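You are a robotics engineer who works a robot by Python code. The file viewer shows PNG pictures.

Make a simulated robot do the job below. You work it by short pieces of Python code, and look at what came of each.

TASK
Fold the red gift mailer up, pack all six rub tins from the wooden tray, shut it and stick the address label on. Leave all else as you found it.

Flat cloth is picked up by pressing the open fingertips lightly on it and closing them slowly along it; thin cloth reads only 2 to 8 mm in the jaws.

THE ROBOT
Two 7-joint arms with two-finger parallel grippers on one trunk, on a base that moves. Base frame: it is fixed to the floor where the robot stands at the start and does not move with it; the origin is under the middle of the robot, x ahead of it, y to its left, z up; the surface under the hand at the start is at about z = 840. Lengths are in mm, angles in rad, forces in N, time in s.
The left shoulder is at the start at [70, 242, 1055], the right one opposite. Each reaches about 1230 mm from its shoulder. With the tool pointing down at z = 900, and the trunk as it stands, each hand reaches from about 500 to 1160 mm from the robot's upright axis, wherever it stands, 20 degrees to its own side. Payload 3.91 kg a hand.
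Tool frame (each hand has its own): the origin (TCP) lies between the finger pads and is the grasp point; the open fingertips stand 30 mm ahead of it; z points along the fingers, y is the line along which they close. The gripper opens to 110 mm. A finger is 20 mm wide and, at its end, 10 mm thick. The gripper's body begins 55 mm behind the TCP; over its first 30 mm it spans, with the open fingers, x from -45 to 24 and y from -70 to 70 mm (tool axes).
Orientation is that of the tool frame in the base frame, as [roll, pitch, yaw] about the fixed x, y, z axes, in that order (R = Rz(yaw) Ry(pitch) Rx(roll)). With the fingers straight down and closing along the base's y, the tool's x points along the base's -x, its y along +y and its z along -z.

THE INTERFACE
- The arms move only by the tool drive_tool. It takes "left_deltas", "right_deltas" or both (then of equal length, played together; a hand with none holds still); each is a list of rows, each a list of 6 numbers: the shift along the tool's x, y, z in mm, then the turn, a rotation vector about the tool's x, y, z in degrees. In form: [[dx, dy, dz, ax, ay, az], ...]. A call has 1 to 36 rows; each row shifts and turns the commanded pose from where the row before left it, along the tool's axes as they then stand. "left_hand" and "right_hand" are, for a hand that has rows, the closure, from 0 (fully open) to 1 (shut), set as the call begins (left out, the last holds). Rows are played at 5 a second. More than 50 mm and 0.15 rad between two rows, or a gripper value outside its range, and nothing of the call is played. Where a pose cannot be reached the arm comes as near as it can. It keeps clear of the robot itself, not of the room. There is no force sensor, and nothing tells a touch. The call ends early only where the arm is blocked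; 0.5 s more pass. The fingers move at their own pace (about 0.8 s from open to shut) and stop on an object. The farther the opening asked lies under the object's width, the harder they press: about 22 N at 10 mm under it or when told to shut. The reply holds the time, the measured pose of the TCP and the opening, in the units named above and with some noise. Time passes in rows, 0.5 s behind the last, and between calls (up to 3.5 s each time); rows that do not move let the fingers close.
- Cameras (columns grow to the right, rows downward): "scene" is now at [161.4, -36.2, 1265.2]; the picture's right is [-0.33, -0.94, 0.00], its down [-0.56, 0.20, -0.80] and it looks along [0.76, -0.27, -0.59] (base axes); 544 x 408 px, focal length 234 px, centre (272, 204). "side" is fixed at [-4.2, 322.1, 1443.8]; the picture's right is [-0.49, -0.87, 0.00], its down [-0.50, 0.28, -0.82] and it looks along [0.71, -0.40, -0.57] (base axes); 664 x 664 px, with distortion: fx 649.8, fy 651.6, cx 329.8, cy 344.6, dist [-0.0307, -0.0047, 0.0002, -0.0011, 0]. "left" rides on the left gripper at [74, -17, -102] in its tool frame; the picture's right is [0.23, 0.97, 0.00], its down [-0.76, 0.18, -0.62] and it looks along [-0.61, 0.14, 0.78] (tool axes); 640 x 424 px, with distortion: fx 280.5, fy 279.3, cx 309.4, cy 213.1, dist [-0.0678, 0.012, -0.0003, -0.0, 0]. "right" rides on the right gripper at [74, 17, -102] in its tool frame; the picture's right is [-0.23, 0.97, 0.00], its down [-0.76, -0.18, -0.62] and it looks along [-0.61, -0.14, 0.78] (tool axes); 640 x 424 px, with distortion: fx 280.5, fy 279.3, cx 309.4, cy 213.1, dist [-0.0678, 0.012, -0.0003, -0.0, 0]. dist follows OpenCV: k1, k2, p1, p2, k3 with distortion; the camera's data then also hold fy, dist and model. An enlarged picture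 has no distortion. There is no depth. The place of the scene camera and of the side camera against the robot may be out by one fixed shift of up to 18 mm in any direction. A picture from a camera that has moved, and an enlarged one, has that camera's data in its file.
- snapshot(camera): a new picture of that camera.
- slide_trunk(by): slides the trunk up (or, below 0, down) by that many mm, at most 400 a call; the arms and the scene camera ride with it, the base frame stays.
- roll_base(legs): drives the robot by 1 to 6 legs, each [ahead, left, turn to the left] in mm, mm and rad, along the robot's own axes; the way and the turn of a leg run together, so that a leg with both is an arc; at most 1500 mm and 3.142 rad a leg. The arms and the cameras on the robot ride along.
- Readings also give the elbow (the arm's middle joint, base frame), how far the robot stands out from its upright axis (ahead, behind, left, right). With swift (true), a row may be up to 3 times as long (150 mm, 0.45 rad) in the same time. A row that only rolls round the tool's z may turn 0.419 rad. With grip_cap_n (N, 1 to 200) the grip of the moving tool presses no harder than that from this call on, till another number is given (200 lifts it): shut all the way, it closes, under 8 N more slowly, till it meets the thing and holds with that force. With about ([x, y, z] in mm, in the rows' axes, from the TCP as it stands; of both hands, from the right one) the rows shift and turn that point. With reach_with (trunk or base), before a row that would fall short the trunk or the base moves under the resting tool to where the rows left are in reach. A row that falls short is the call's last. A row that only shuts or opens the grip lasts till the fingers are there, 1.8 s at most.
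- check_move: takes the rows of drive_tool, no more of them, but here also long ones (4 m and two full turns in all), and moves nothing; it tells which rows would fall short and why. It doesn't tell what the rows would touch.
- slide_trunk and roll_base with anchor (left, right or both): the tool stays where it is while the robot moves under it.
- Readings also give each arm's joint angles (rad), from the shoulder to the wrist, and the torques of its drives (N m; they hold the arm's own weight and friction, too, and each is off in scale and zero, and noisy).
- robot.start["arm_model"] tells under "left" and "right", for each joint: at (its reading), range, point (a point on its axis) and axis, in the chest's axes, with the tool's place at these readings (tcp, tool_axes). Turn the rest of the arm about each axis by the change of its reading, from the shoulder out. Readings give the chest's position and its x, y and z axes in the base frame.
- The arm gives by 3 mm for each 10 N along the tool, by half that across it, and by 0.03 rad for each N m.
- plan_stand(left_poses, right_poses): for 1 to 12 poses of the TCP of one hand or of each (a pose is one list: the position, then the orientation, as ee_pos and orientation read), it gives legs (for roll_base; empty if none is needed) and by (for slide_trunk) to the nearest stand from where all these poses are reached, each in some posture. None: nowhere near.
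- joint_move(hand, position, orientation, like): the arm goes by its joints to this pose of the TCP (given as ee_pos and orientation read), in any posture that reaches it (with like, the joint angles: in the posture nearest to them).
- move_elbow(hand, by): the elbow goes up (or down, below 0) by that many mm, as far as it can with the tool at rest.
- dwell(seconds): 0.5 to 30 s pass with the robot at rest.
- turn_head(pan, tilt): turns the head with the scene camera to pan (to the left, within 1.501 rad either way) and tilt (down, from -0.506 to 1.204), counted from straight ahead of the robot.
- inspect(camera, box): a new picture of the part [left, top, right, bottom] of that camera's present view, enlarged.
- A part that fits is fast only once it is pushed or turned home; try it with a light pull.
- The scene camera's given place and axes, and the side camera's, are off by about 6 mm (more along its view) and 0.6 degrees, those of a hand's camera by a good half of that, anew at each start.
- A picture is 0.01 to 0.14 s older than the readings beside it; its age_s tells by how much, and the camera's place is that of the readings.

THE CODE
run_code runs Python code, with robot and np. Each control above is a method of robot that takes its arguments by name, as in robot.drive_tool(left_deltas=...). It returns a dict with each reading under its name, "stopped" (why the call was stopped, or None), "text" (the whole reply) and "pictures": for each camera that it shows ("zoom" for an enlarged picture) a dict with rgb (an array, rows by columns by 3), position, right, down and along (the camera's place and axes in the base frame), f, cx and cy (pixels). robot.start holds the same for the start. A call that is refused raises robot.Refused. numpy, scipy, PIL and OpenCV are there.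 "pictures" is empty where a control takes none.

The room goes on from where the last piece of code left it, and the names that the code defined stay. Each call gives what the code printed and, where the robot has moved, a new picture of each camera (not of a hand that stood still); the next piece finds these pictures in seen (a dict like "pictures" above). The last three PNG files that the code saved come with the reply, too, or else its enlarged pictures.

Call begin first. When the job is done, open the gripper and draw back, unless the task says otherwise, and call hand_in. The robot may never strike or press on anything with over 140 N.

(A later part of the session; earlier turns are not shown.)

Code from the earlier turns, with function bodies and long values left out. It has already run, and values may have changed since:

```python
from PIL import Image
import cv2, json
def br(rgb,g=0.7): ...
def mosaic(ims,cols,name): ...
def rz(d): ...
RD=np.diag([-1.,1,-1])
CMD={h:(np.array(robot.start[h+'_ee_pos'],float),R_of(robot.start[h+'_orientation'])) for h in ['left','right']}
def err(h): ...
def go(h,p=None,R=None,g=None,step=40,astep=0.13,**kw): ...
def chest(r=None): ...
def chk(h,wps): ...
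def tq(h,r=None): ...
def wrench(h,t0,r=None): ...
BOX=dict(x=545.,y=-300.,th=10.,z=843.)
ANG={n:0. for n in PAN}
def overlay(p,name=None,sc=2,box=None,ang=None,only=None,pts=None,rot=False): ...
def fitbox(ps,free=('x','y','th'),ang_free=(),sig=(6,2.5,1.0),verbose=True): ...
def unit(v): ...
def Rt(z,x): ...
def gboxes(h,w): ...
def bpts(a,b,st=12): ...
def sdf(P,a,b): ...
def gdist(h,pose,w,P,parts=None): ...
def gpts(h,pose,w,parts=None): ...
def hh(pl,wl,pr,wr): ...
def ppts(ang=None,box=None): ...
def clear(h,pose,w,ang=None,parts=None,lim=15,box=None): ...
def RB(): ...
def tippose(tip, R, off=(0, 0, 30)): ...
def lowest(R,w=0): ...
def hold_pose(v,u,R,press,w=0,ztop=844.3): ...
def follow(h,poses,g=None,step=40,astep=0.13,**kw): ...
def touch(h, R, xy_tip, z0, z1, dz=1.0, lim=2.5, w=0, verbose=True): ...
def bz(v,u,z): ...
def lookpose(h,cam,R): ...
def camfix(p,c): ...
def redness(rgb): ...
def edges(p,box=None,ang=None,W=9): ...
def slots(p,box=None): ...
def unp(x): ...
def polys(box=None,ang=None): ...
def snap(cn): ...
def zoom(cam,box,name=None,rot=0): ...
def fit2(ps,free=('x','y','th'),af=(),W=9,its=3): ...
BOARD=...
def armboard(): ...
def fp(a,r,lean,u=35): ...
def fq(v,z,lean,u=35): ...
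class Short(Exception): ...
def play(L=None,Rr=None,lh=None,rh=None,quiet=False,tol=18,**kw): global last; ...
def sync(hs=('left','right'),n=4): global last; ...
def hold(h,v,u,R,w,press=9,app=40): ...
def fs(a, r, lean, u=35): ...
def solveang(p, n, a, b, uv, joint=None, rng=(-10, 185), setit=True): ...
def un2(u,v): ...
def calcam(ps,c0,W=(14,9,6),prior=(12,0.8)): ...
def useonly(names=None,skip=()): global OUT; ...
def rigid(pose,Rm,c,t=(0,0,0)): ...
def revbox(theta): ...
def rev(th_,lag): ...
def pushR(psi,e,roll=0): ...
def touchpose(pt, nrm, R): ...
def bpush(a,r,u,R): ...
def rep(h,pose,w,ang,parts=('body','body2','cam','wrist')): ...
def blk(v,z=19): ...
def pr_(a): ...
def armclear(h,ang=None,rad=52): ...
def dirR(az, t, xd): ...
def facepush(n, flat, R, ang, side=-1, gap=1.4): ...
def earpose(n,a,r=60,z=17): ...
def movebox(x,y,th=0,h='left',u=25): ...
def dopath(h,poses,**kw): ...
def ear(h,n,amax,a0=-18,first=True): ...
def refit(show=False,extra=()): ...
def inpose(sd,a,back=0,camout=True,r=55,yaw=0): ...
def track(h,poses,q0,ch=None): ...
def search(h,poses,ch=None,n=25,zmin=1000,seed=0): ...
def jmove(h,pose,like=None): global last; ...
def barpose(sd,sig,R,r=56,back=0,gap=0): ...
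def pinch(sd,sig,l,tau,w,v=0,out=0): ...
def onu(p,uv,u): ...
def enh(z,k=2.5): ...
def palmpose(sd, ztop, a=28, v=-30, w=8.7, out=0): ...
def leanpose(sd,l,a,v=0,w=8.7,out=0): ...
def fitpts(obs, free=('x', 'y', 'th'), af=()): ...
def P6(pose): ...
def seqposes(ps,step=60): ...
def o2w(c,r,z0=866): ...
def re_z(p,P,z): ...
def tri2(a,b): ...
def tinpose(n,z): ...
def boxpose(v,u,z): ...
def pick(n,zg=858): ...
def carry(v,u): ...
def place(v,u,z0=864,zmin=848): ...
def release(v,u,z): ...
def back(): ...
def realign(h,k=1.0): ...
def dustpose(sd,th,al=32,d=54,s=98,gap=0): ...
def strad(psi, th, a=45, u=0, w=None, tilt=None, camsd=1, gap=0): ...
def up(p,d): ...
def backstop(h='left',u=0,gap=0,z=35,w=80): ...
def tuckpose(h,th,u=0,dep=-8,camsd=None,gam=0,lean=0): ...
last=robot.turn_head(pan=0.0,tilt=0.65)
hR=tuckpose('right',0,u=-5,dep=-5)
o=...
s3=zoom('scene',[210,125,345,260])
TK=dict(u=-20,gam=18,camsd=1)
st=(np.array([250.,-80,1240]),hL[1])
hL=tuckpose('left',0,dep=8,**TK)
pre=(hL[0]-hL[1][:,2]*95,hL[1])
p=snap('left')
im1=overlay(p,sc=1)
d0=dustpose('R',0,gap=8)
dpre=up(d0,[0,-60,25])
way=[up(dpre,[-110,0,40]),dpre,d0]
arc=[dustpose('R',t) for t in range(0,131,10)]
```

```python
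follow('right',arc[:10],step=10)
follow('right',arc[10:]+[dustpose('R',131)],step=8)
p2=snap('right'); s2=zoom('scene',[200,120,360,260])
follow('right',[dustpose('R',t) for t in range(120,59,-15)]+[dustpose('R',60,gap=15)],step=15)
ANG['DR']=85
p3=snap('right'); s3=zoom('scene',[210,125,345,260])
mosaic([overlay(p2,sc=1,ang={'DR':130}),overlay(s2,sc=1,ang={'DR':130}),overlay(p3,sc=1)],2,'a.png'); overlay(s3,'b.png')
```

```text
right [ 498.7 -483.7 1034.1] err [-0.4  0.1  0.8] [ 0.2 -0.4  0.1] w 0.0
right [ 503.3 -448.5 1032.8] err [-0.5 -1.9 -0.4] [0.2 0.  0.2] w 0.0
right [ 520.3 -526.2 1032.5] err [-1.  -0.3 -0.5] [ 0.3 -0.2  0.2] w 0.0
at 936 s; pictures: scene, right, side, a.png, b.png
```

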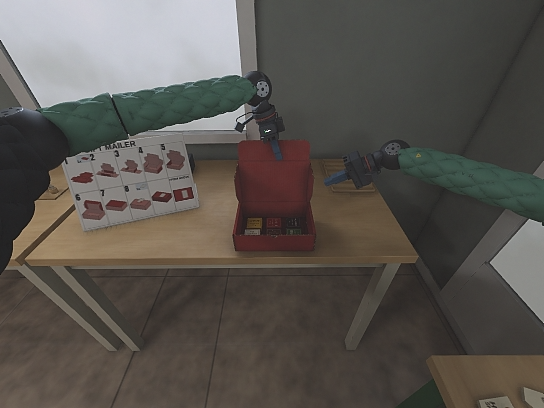

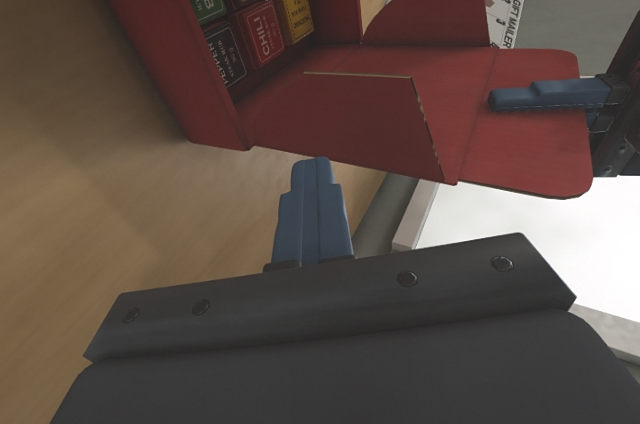

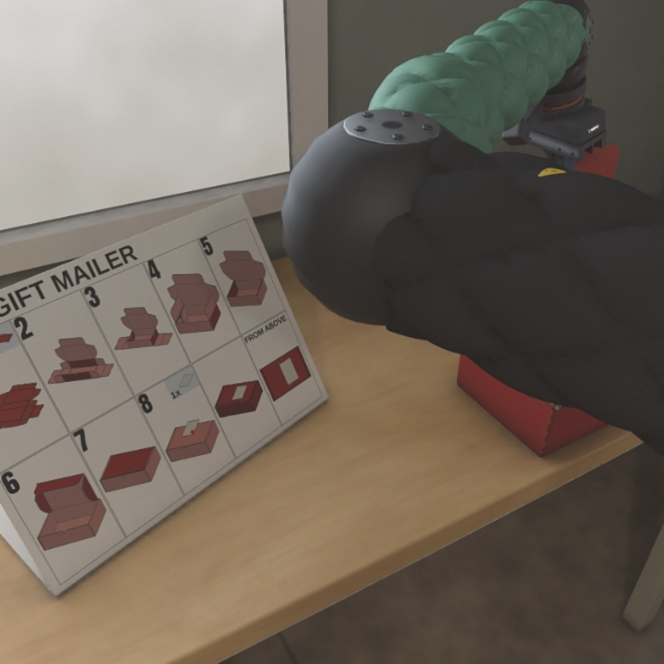

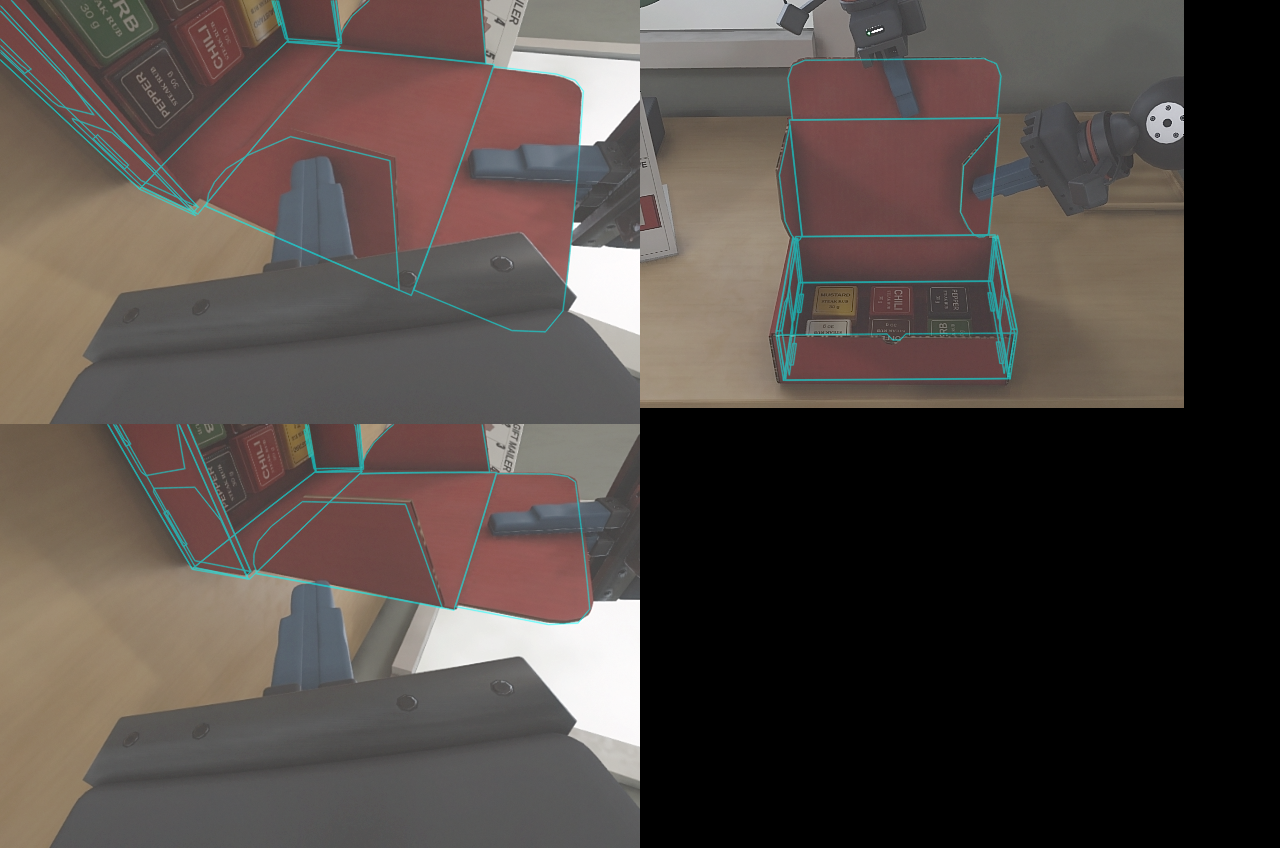

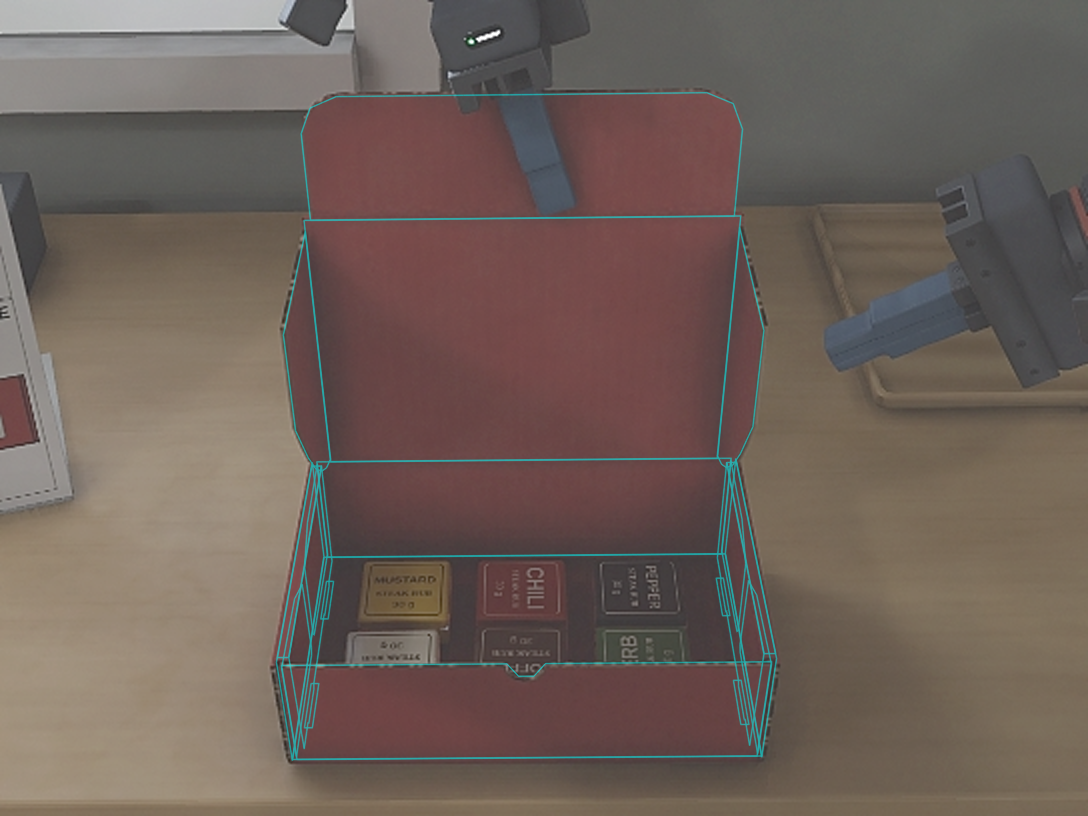

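```python
BOX.update(x=468.0,y=-330.5)
Rside=Rt([0,np.cos(np.radians(20)),-np.sin(np.radians(20))],[-1,0,0])
follow('right',[(np.array([545.,-640,1085]),Rside)],g=0.0)
play(L=[hL]*3,lh=1-16/110)
g0=tuckpose('left',0,dep=15,**TK)
follow('left',[g0],step=5); play(L=[g0]*4,lh=1.0); t0=tq('left')
def tk(t,dn=2.5): return up(tuckpose('left',t,dep=15,**TK),[0,0,-dn])
follow('left',[tk(0)]+[tk(t) for t in range(5,61,5)],step=10,astep=0.09)
p=snap('right'); overlay(p,'a.png',sc=1.5,ang={'tuck':60})
```

```text
right [ 544.5 -639.8 1087. ] err [-0.5  0.2  2. ] [ 0.2 -0.3  0. ] w 110.1
left [ 560.8 -343.  1121.5] err [-0.2 -0.8  0.9] [ 0.1  0.2 -0.2] w 16.4
left [ 559.4 -341.5 1127.1] err [ 0.3 -0.3 -0.5] [ 0.1  0.2 -0.1] w 16.4
left [ 560.1 -341.7 1128.3] err [ 1.  -0.5  0.7] [ 0.2  0.2 -0.1] w 2.4
left [ 521. -341. 1106.] err [-0.   0.2  2. ] [ 0.  -0.2  0.2] w 2.4
at 943 s; pictures: scene, right, left, side, a.png
```

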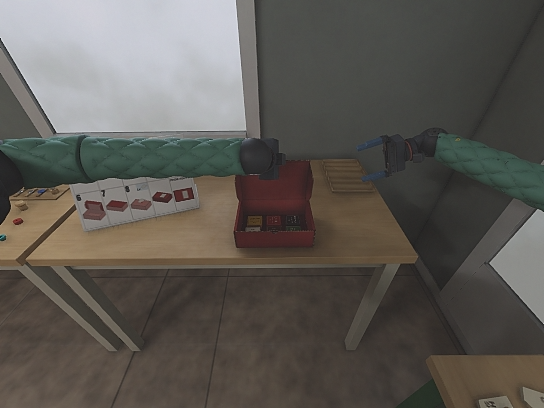

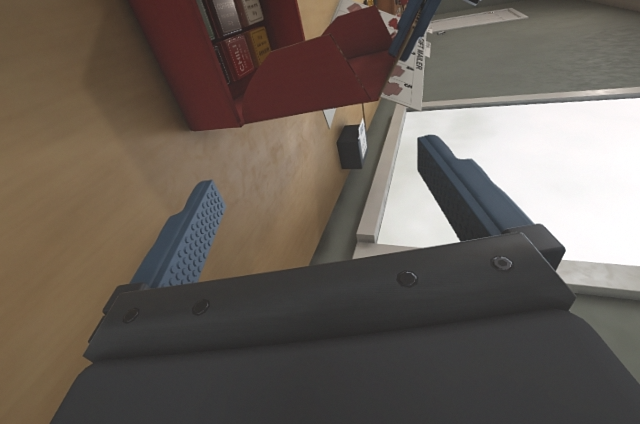

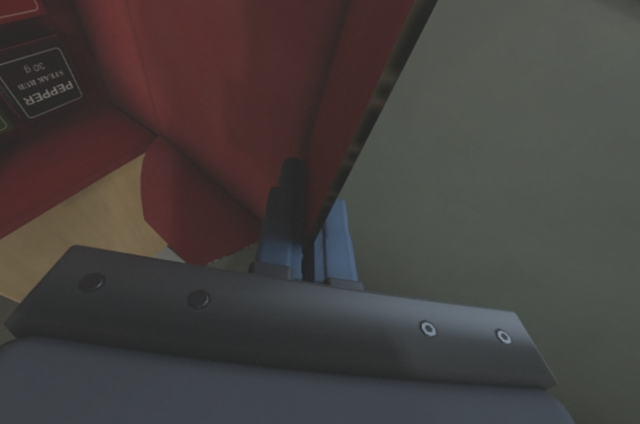

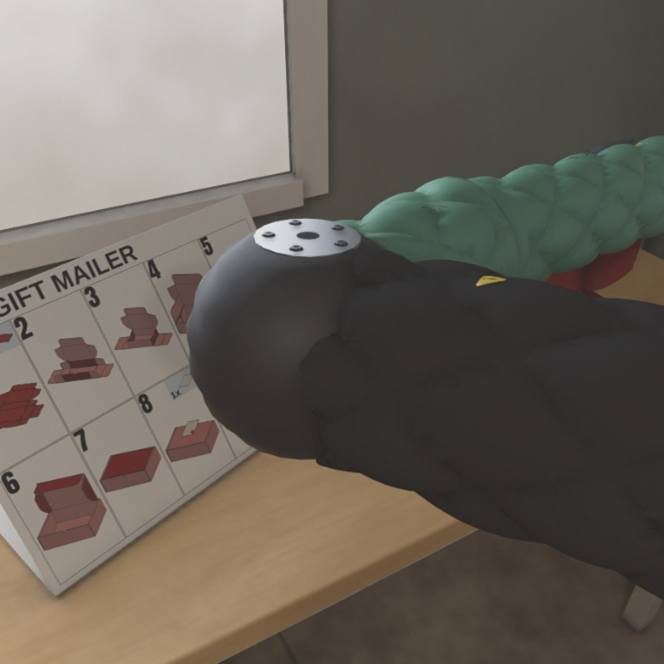

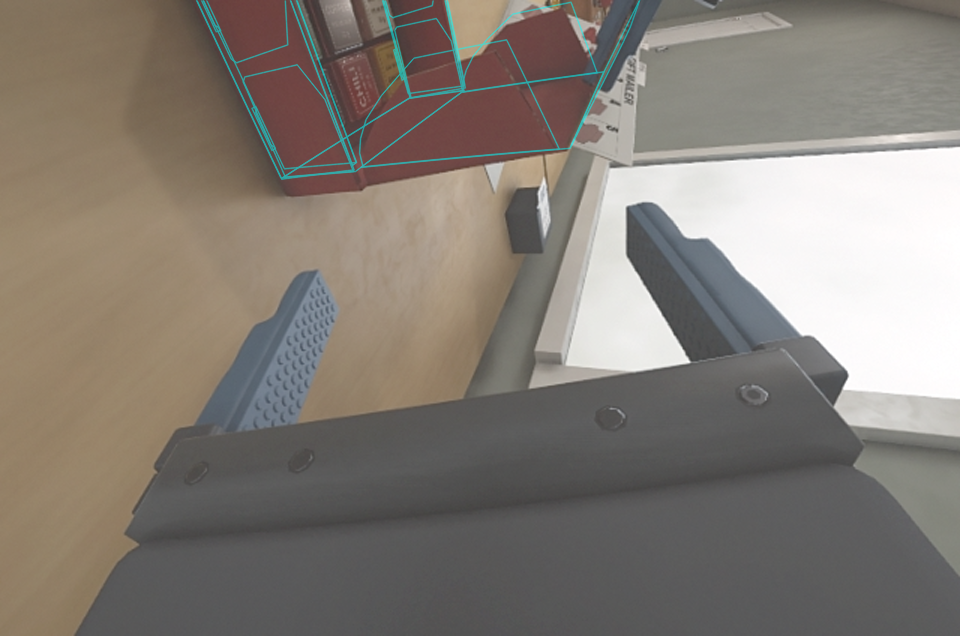

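```python
follow('right',[(np.array([440.,-640,1075]),Rside)])
p=snap('right'); s3=zoom('scene',[210,150,345,260])
Image.fromarray(cv2.resize(br(p['rgb']),None,fx=2,fy=2,interpolation=cv2.INTER_CUBIC)).save('a.png')
BOX['x']=484; ANG.update(lid=7,tuck=54)
overlay(s3,'b.png'); overlay(p,'c.png')
```

```text
right [ 439.9 -642.2 1074.7] err [-0.1 -2.2 -0.3] [-0.1 -0.2 -0.1] w 110.1
at 945 s; pictures: scene, right, side, a.png, b.png, c.png
```

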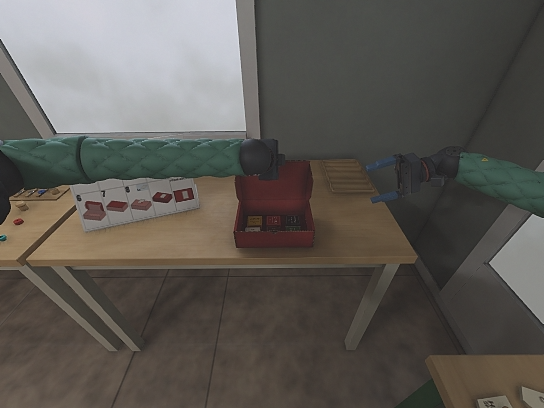

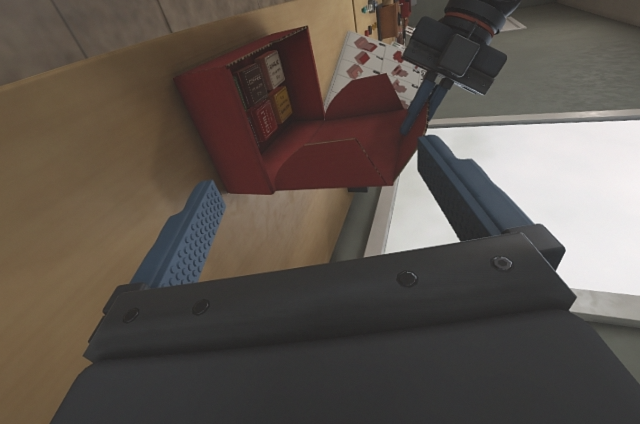

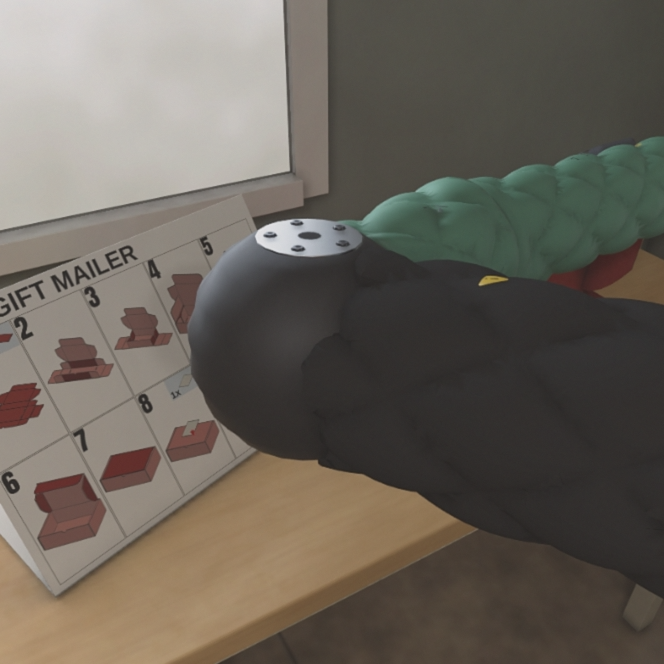

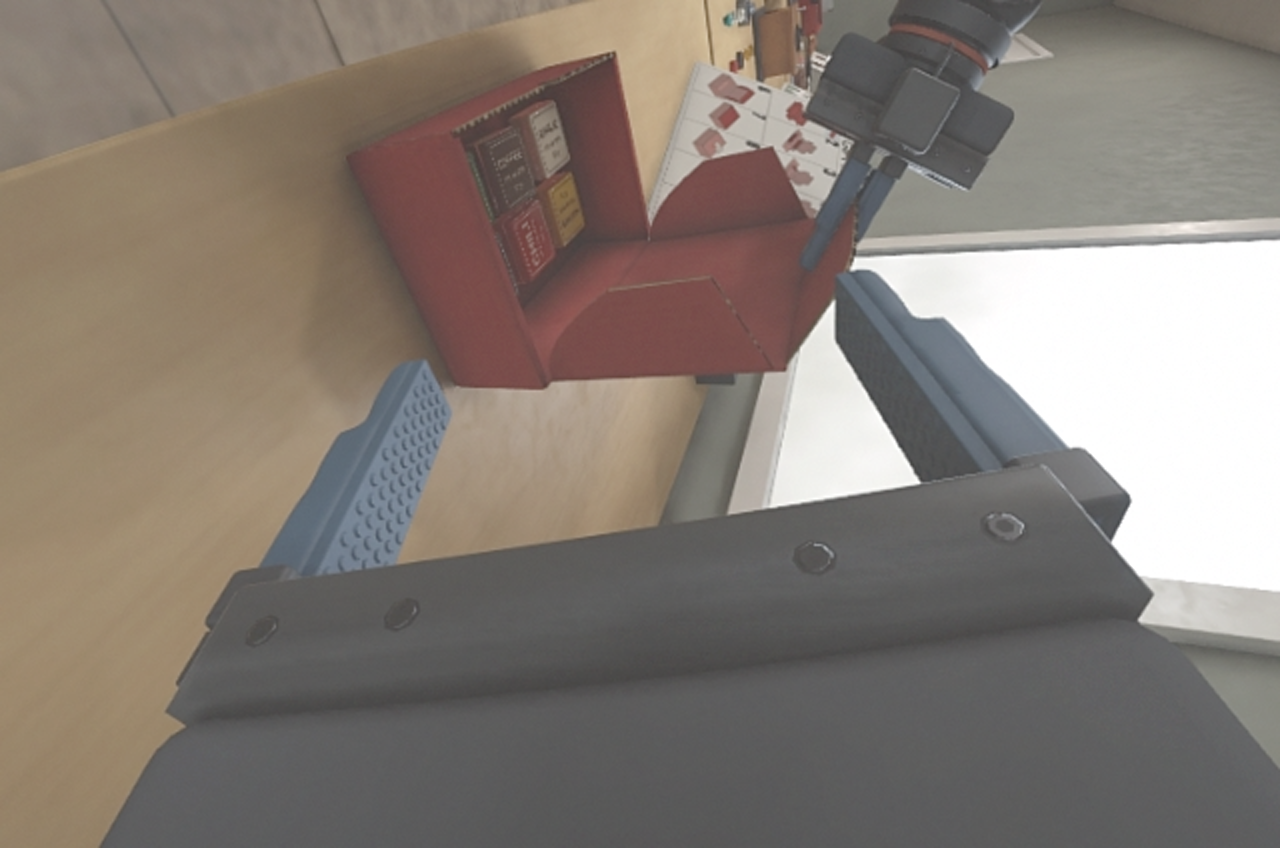

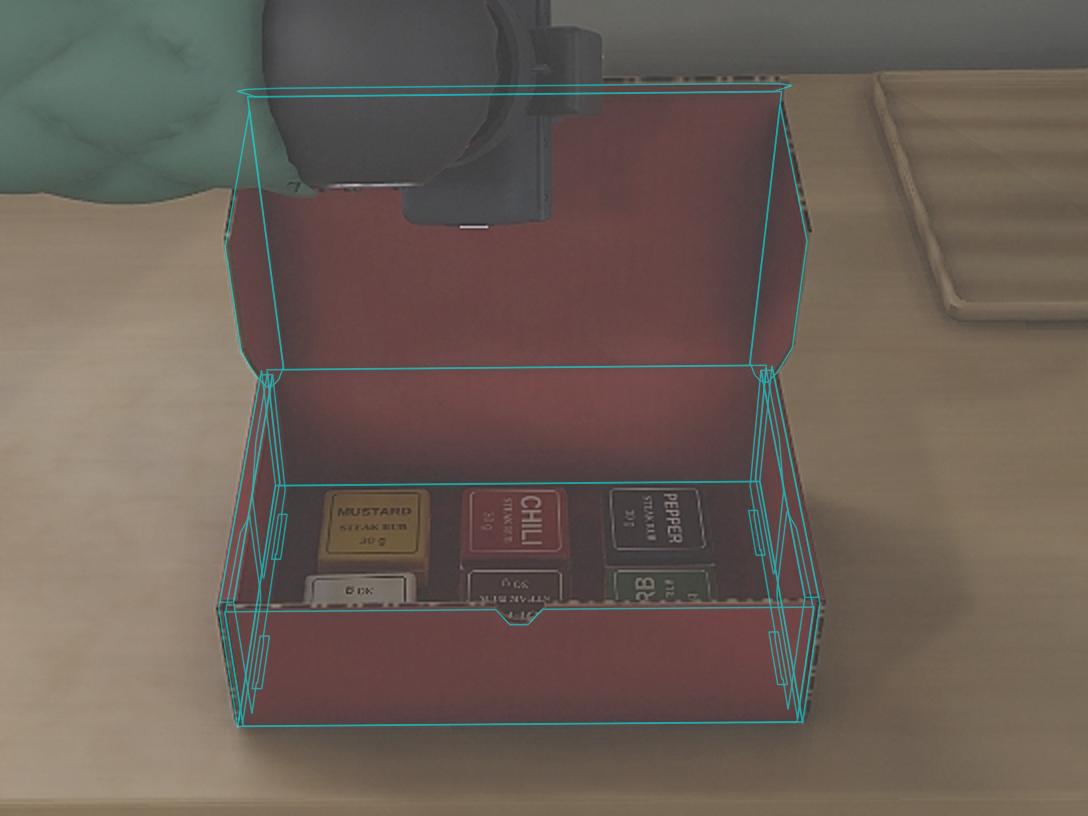

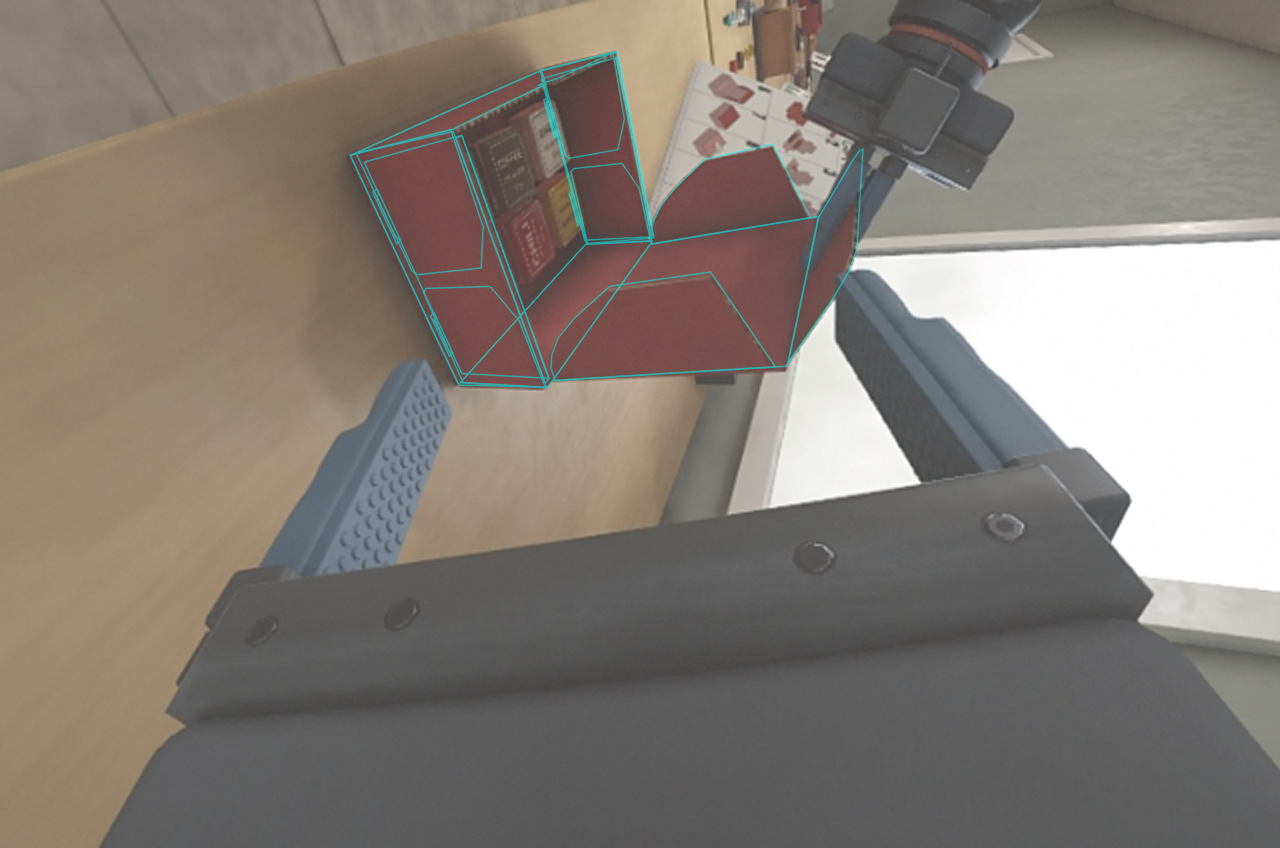

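```python
BOX.update(x=485.0,y=-331.0); ANG.update(lid=7,tuck=51)
gnow=CMD['left']
for v,a in [(-35,0),(-35,10),(-30,20)]:
    hp=leanpose('R',35,a,v)
    print(v,a,clear('right',hp,36,{'lid':1},lim=22),clear('right',up(hp,[0,0,70]),36,lim=22),hh(gnow,3,hp,36),hh(gnow,3,up(hp,[0,0,70]),36))
    l0=ANG['lid']; ANG['lid']=1
    print('   ',[hh(tuckpose('left',t,dep=15,**TK),3,hp,9) for t in (60,80,95,106)]); ANG['lid']=l0
```

```text
-35 0 {'eFR': (17.5, 'f-'), 'SR': (15.0, 'f-'), 'TR': (15.0, 'g+'), 'IR': (15.0, 'f+'), 'DR': (7.3, 'body2')} {'tuck': (1.5, 'wrist'), 'DR': (-2.4, 'body')} (37.6, 'body') (20.0, 'body')
    [(39.2, 'body'), (19.5, 'body'), (19.4, 'body'), (19.4, 'body')]
-35 10 {'eFR': (17.5, 'f-'), 'SR': (15.0, 'f-'), 'TR': (15.0, 'g+'), 'IR': (15.0, 'f+')} {'DR': (13.7, 'body')} (38.3, 'body') (19.9, 'body')
    [(37.8, 'body'), (19.4, 'body'), (19.4, 'body'), (19.5, 'body')]
-30 20 {'eFR': (17.5, 'f-'), 'SR': (15.0, 'f-'), 'TR': (15.0, 'g+'), 'IR': (15.0, 'f+')} {} (35.7, 'body') (19.9, 'body')
    [(33.9, 'body'), (20.7, 'body'), (21.8, 'body'), (25.3, 'body')]
at 945 s; pictures: none, as the robot has not moved
```

```python
hp=leanpose('R',35,20,-30); ha=(hp[0]-hp[1][:,2]*62,hp[1])
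print(hh(gnow,3,ha,36),clear('right',ha,36,lim=25))
follow('right',[up(ha,[-10,-110,25]),ha],g=1-36/110,step=30)
p=snap('right')
follow('right',[hp],step=15)
play(Rr=[hp]*4,rh=1.0)
# continue about the crease as the left hand holds it
ANG['lid']=1
g60=tuckpose('left',60,dep=15,**TK); print(np.round(g60[0]-gnow[0],1))
follow('left',[up(g60,[0,0,-1])],step=4)
follow('left',[tk(t,1) for t in range(65,106,5)]+[tk(108,1)],step=10,astep=0.07)
s3=zoom('scene',[200,120,360,260])
mosaic([overlay(p,sc=1,ang={'lid':7}),overlay(s3,sc=1,ang={'tuck':106}),overlay(snap('left'),sc=1,ang={'tuck':106}),br(snap('side')['rgb'])[100:524]],2,'a.png')
```

```text
(19.9, 'body') {'eFR': (23.8, 'f-'), 'SR': (19.2, 'f-'), 'TR': (19.2, 'f+'), 'IR': (19.2, 'f+')}
right [ 424.2 -460.9  964. ] err [ 0.7 -2.   0.8] [-0.  -0.1  0. ] w 36.1
right [ 444.8 -459.1  905.8] err [ 0.1 -0.2  0.9] [ 0.1 -0.1  0.2] w 36.1
right [ 443.8 -459.   906.2] err [-0.9 -0.1  1.3] [ 0.1 -0.1  0.3] w 9.0
[17.  -0.5  2.5]
left [ 537.7 -342.1 1106.4] err [-0.3 -0.4  0.9] [0.  0.1 0. ] w 2.4
left [ 534.2 -341.1 1069.5] err [ 0.5  0.6 -0.8] [-0.  -0.  -0.2] w 2.4
at 957 s; pictures: scene, right, left, side, a.png
```

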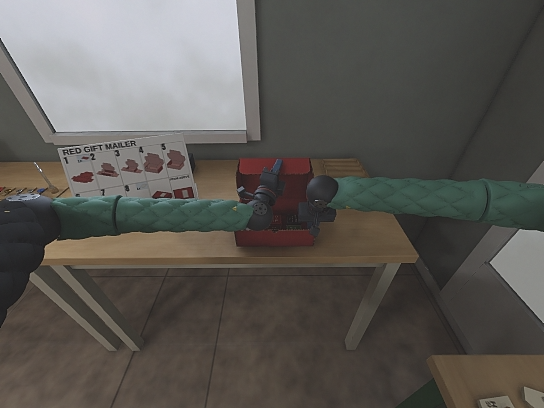

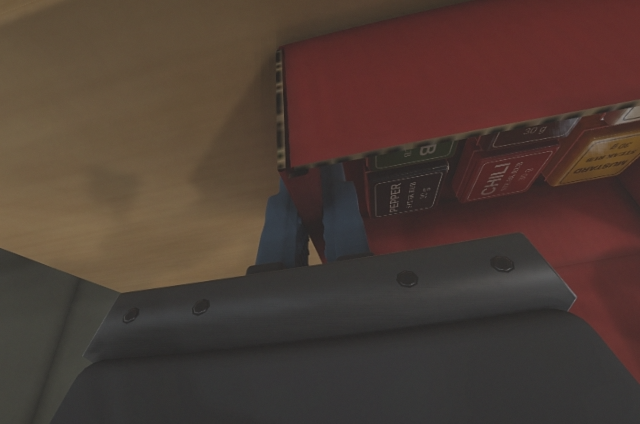

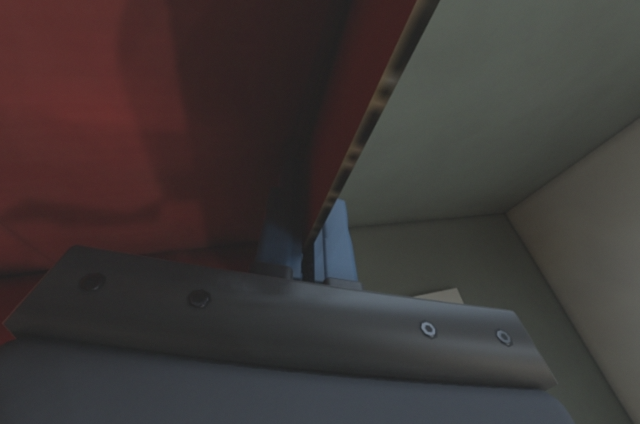

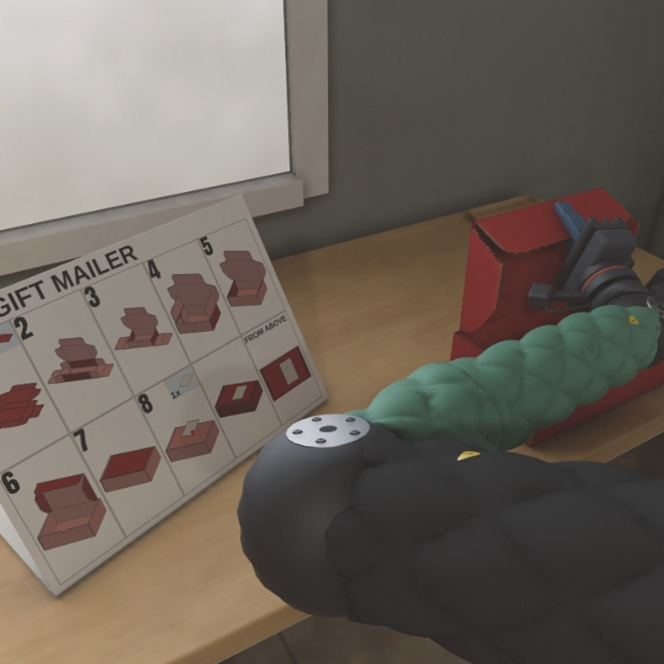

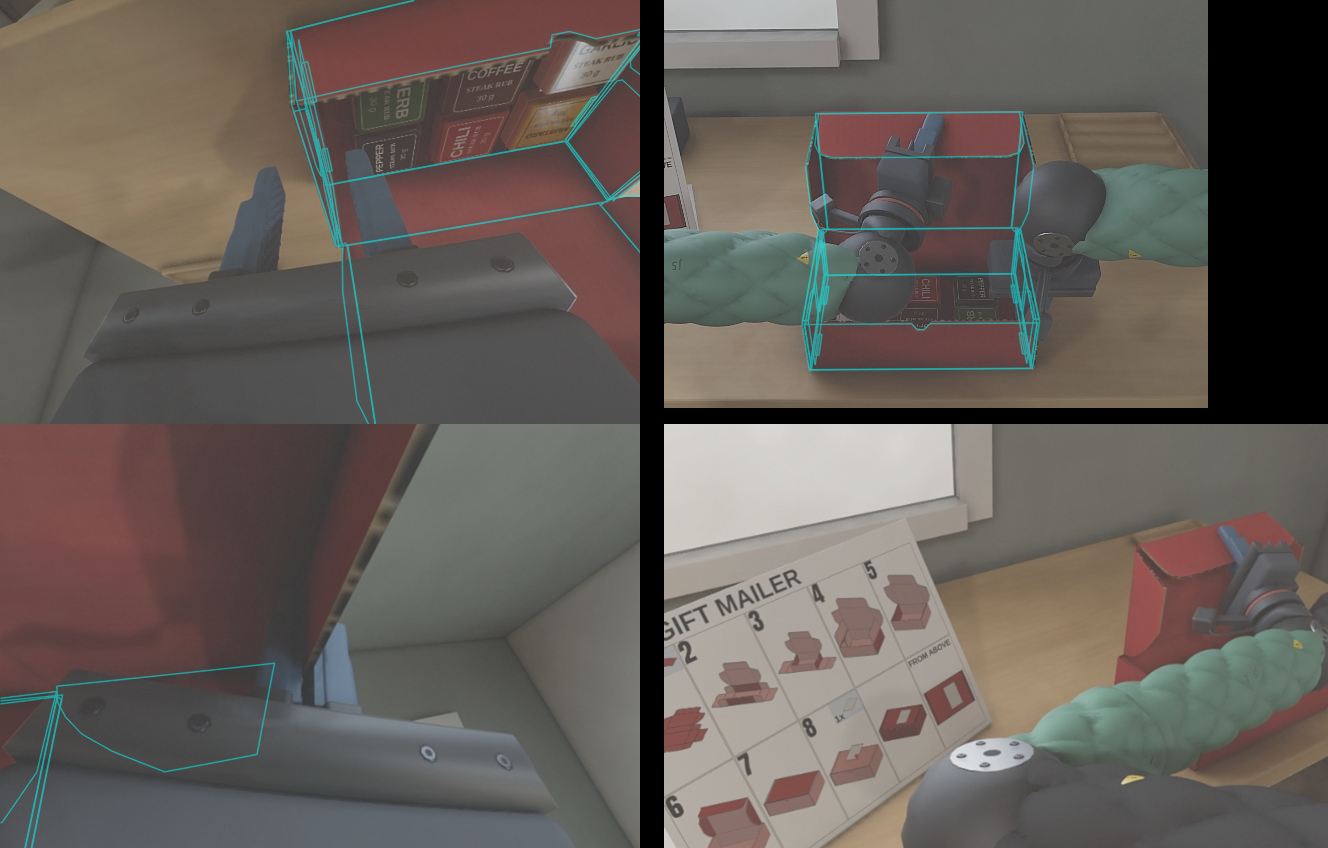

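```python
follow('left',[tk(t,0) for t in range(100,69,-5)],step=10,astep=0.09)
play(L=[CMD['left']]*4,lh=1-30/110)
c=CMD['left']; follow('left',[(c[0]-c[1][:,2]*90,c[1])],step=25)
play(Rr=[hp]*3,rh=1-36/110)
c=CMD['left']; follow('left',[(np.array([330.,-150,1200]),tuckpose('left',30,**TK)[1]),st])
follow('right',[ha,up(ha,[-10,-110,25]),(np.array([440.,-640,1075]),Rside)],step=30)
ANG['tuck']=69
p=snap('right'); s3=zoom('scene',[210,130,345,260]); overlay(s3,'b.png'); overlay(p,'a.png')
```

```text
left [ 534.5 -341.7 1097.9] err [-0.2  0.  -1.7] [ 0.1 -0.2  0.1] w 2.4
left [ 535.6 -341.  1098.5] err [ 0.9  0.7 -1.1] [ 0.2 -0.   0.2] w 30.4
left [ 454.9 -313.1 1129. ] err [ 0.1  0.8 -1.3] [ 0.1 -0.1  0.2] w 30.4
right [ 444.6 -458.6  904.5] err [-0.1  0.3 -0.4] [ 0.2 -0.2  0.1] w 36.3
left [ 251.5  -79.6 1238.8] err [ 1.5  0.4 -1.2] [-0.1  0.1  0.1] w 30.4
right [ 440.5 -641.6 1077.4] err [ 0.5 -1.6  2.4] [-0.1 -0.1  0.3] w 36.3
at 970 s; pictures: scene, right, left, side, b.png, a.png
```

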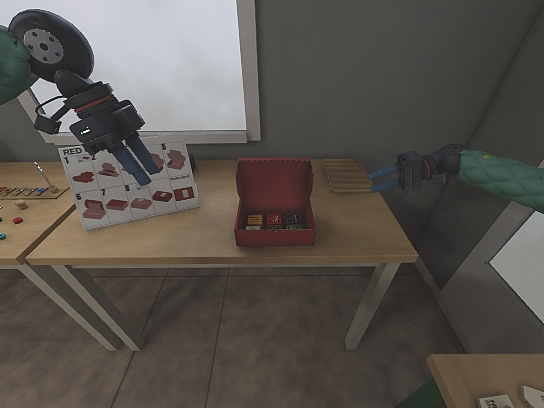

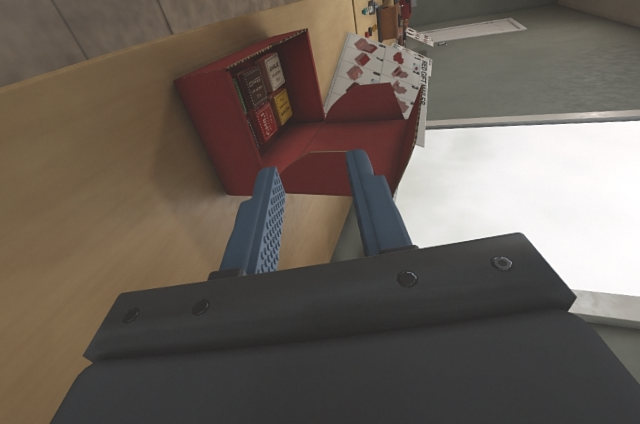

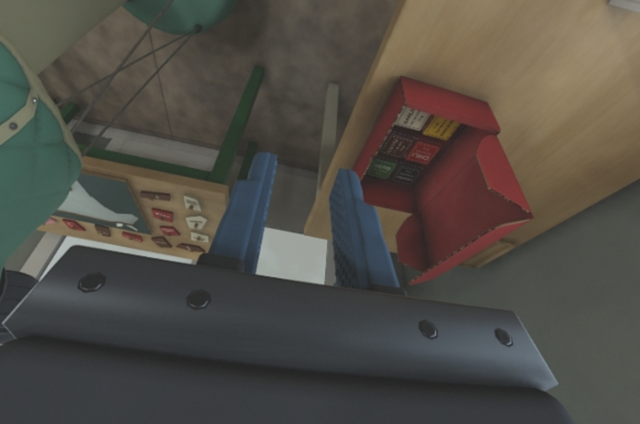

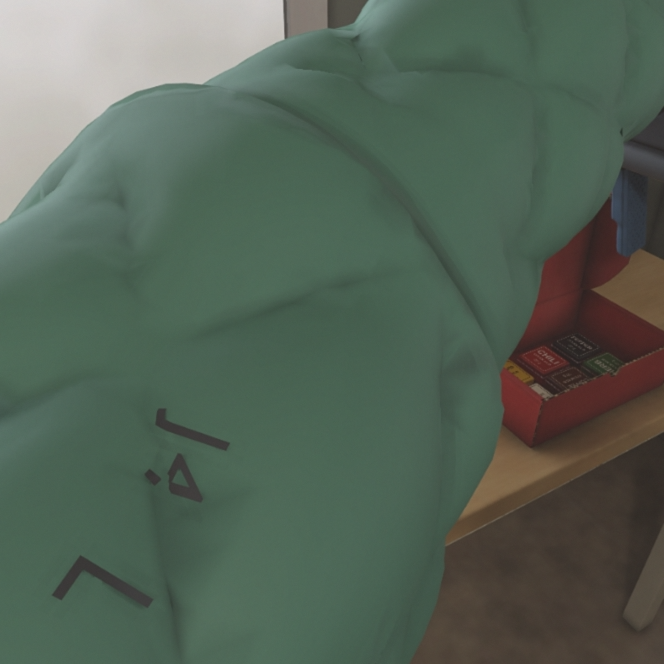

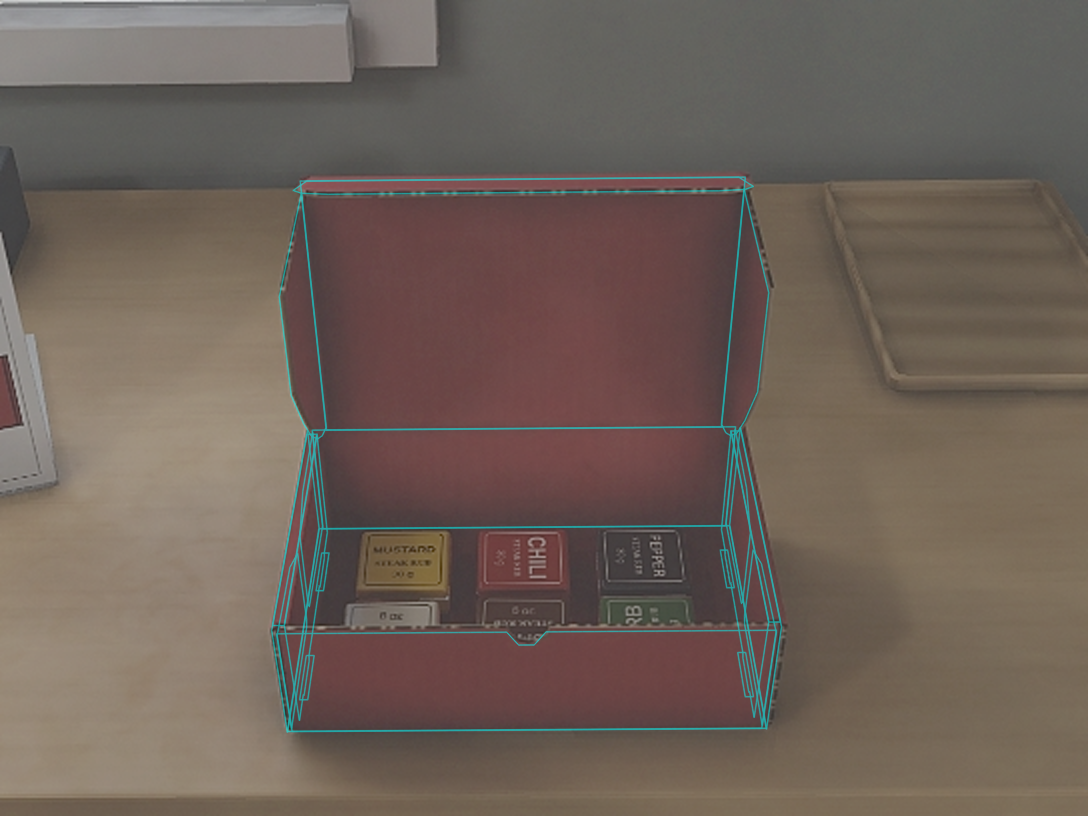

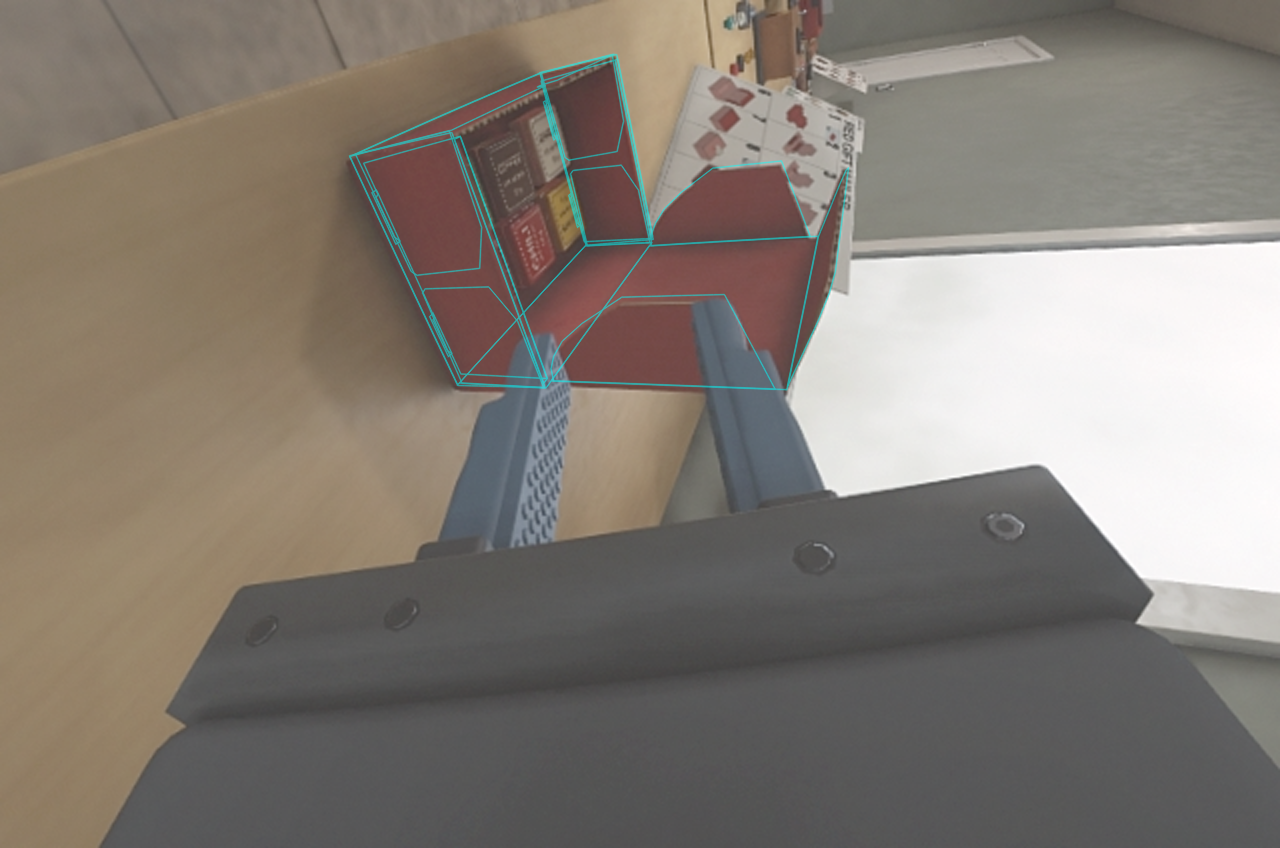

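```python
BOX.update(x=486.0,y=-331.5)
jmove('left',(np.array([230.,0,1220]),RD),[2.0,1.2,-1.75,2.25,-1.35,1.6,-2.1])
RsL=Rt([0,-np.cos(np.radians(40)),-np.sin(np.radians(40))],[-1,0,0])
look=(np.array([470.,-75,1030]),RsL)
print(gdist('left',look,110,BOARD))
follow('left',[(np.array([380.,-60,1120]),RsL),look],g=0.0)
c0,_,_=strad(-1,69,a=38,w=110,tilt=0,gap=7)
C1=[strad(ps,69,a=38+8*max(ps,0)/48,w=110,tilt=-6*max(ps,0)/48)[0] for ps in range(0,49,4)]
for ps,pz in list(zip(range(0,49,4),C1))[::3]: print(ps,clear('right',pz,110,{'lid':ps+2,'tuck':69},lim=25),hh(look,110,pz,110))
way=[(np.array([450.,-560,1220]),RD),up(c0,[0,0,110]),c0]
chk('right',way+C1)
follow('right',way[:2],g=0.0); realign('right',0.6)
follow('right',way[2:],step=20)
mosaic([overlay(snap('right'),sc=1),overlay(snap('left'),sc=1)],2,'a.png')
```

```text
left (array([-0.3, -0.1, -0.2]), array([-0.2,  0. , -0. ])) [1.974, 1.264, -1.635, 2.321, -1.265, 1.712, -2.068] [-46.4, 415.4, 1327.0] None
(159.0, 'body2')
left [ 469.1  -76.1 1030.9] err [-0.9 -1.1  0.9] [ 0.2  0.1 -0.2] w 109.9
0 {'lid': (1.4, 'f+'), 'tuck': (1.4, 'g+')} (131.0, 'g-')
12 {'lid': (2.2, 'f+'), 'tuck': (10.6, 'g+')} (126.6, 'g-')
24 {'lid': (2.8, 'f+'), 'tuck': (19.4, 'g-')} (121.2, 'g-')
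36 {'lid': (1.4, 'f+'), 'tuck': (13.8, 'f-')} (111.9, 'f-')
48 {'lid': (2.0, 'f+'), 'tuck': (17.9, 'f-')} (100.2, 'f-')
right every row is in reach
right [ 528.4 -332.4 1184.7] err [-0.7 -0.9 -1.2] [-0.1 -0.4  0.1] w 109.5
right realign [-0.7 -0.9 -1.2] [-0.1 -0.4  0.1]
right [ 528.1 -331.4 1078.4] err [-1.   0.1  2.5] [-0.1 -0.4  0.1] w 109.5
at 988 s; pictures: scene, right, left, side, a.png
```

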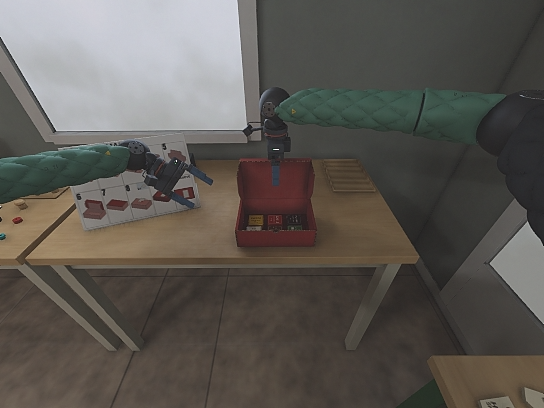

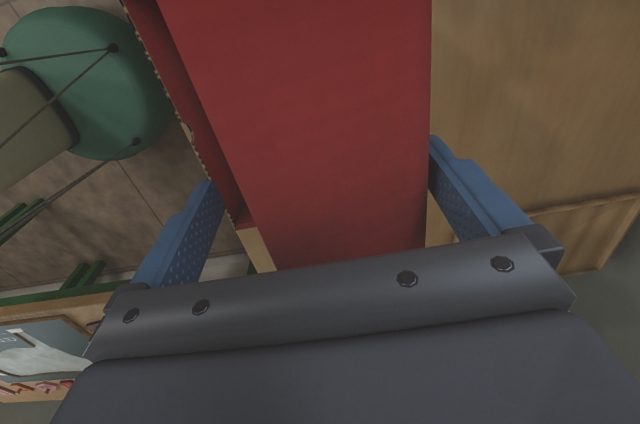

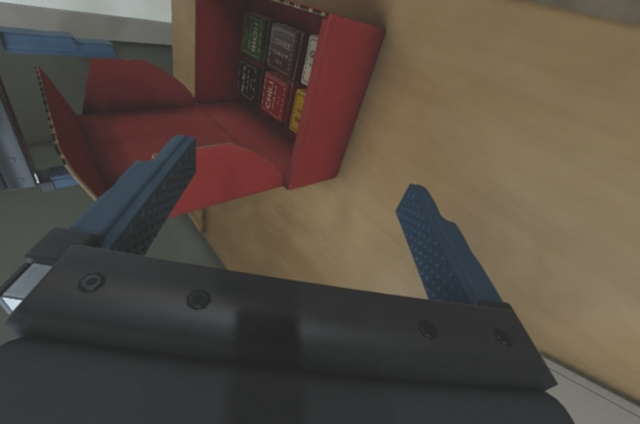

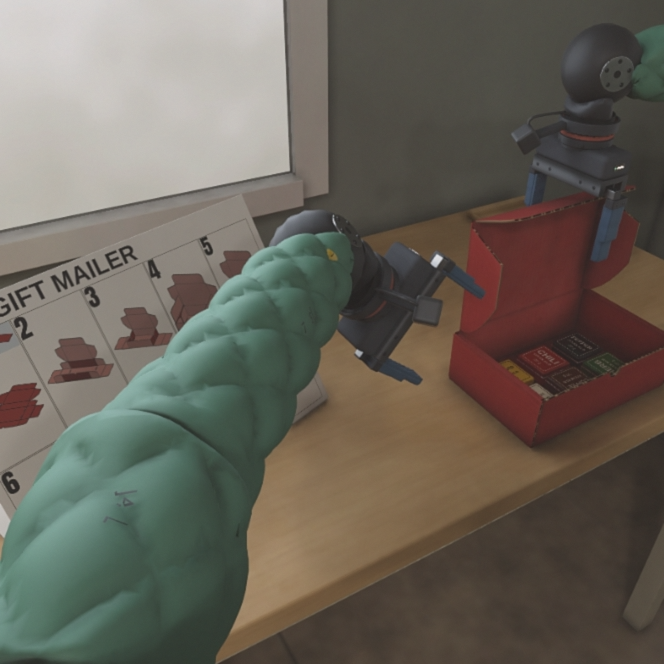

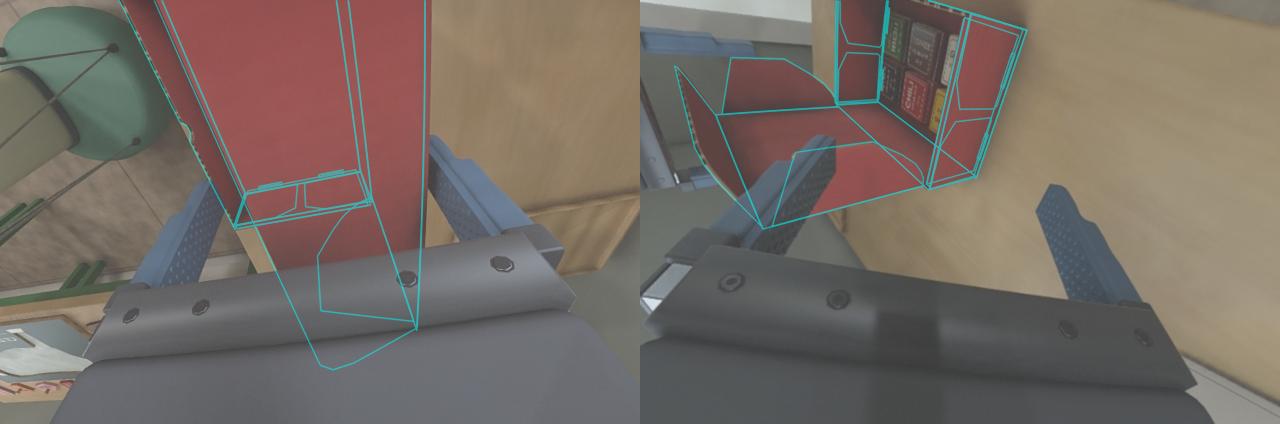

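```python
t0=tq('right')
follow('right',C1[:7],step=9); print(wrench('right',t0))
ANG['lid']=26
ims=[overlay(snap('left'),sc=1),br(zoom('scene',[215,160,335,255])['rgb'])]
e=err('right')[0]
if np.linalg.norm(e)<5:
    follow('right',C1[7:],step=9); ANG['lid']=50
    ims+=[overlay(snap('left'),sc=1),br(zoom('scene',[215,160,335,255])['rgb'])]
mosaic(ims,2,'a.png')
```

```text
right [ 471.1 -332.3 1066.5] err [ 0.  -0.8  1.7] [ 0.  -0.6  0.1] w 110.2
[ 1.2 -0.2  3.5]
right [ 433.2 -331.7 1037.3] err [-0.7 -0.2  2.2] [-0.3 -0.5 -0. ] w 110.2
at 991 s; pictures: scene, right, side, a.png
```

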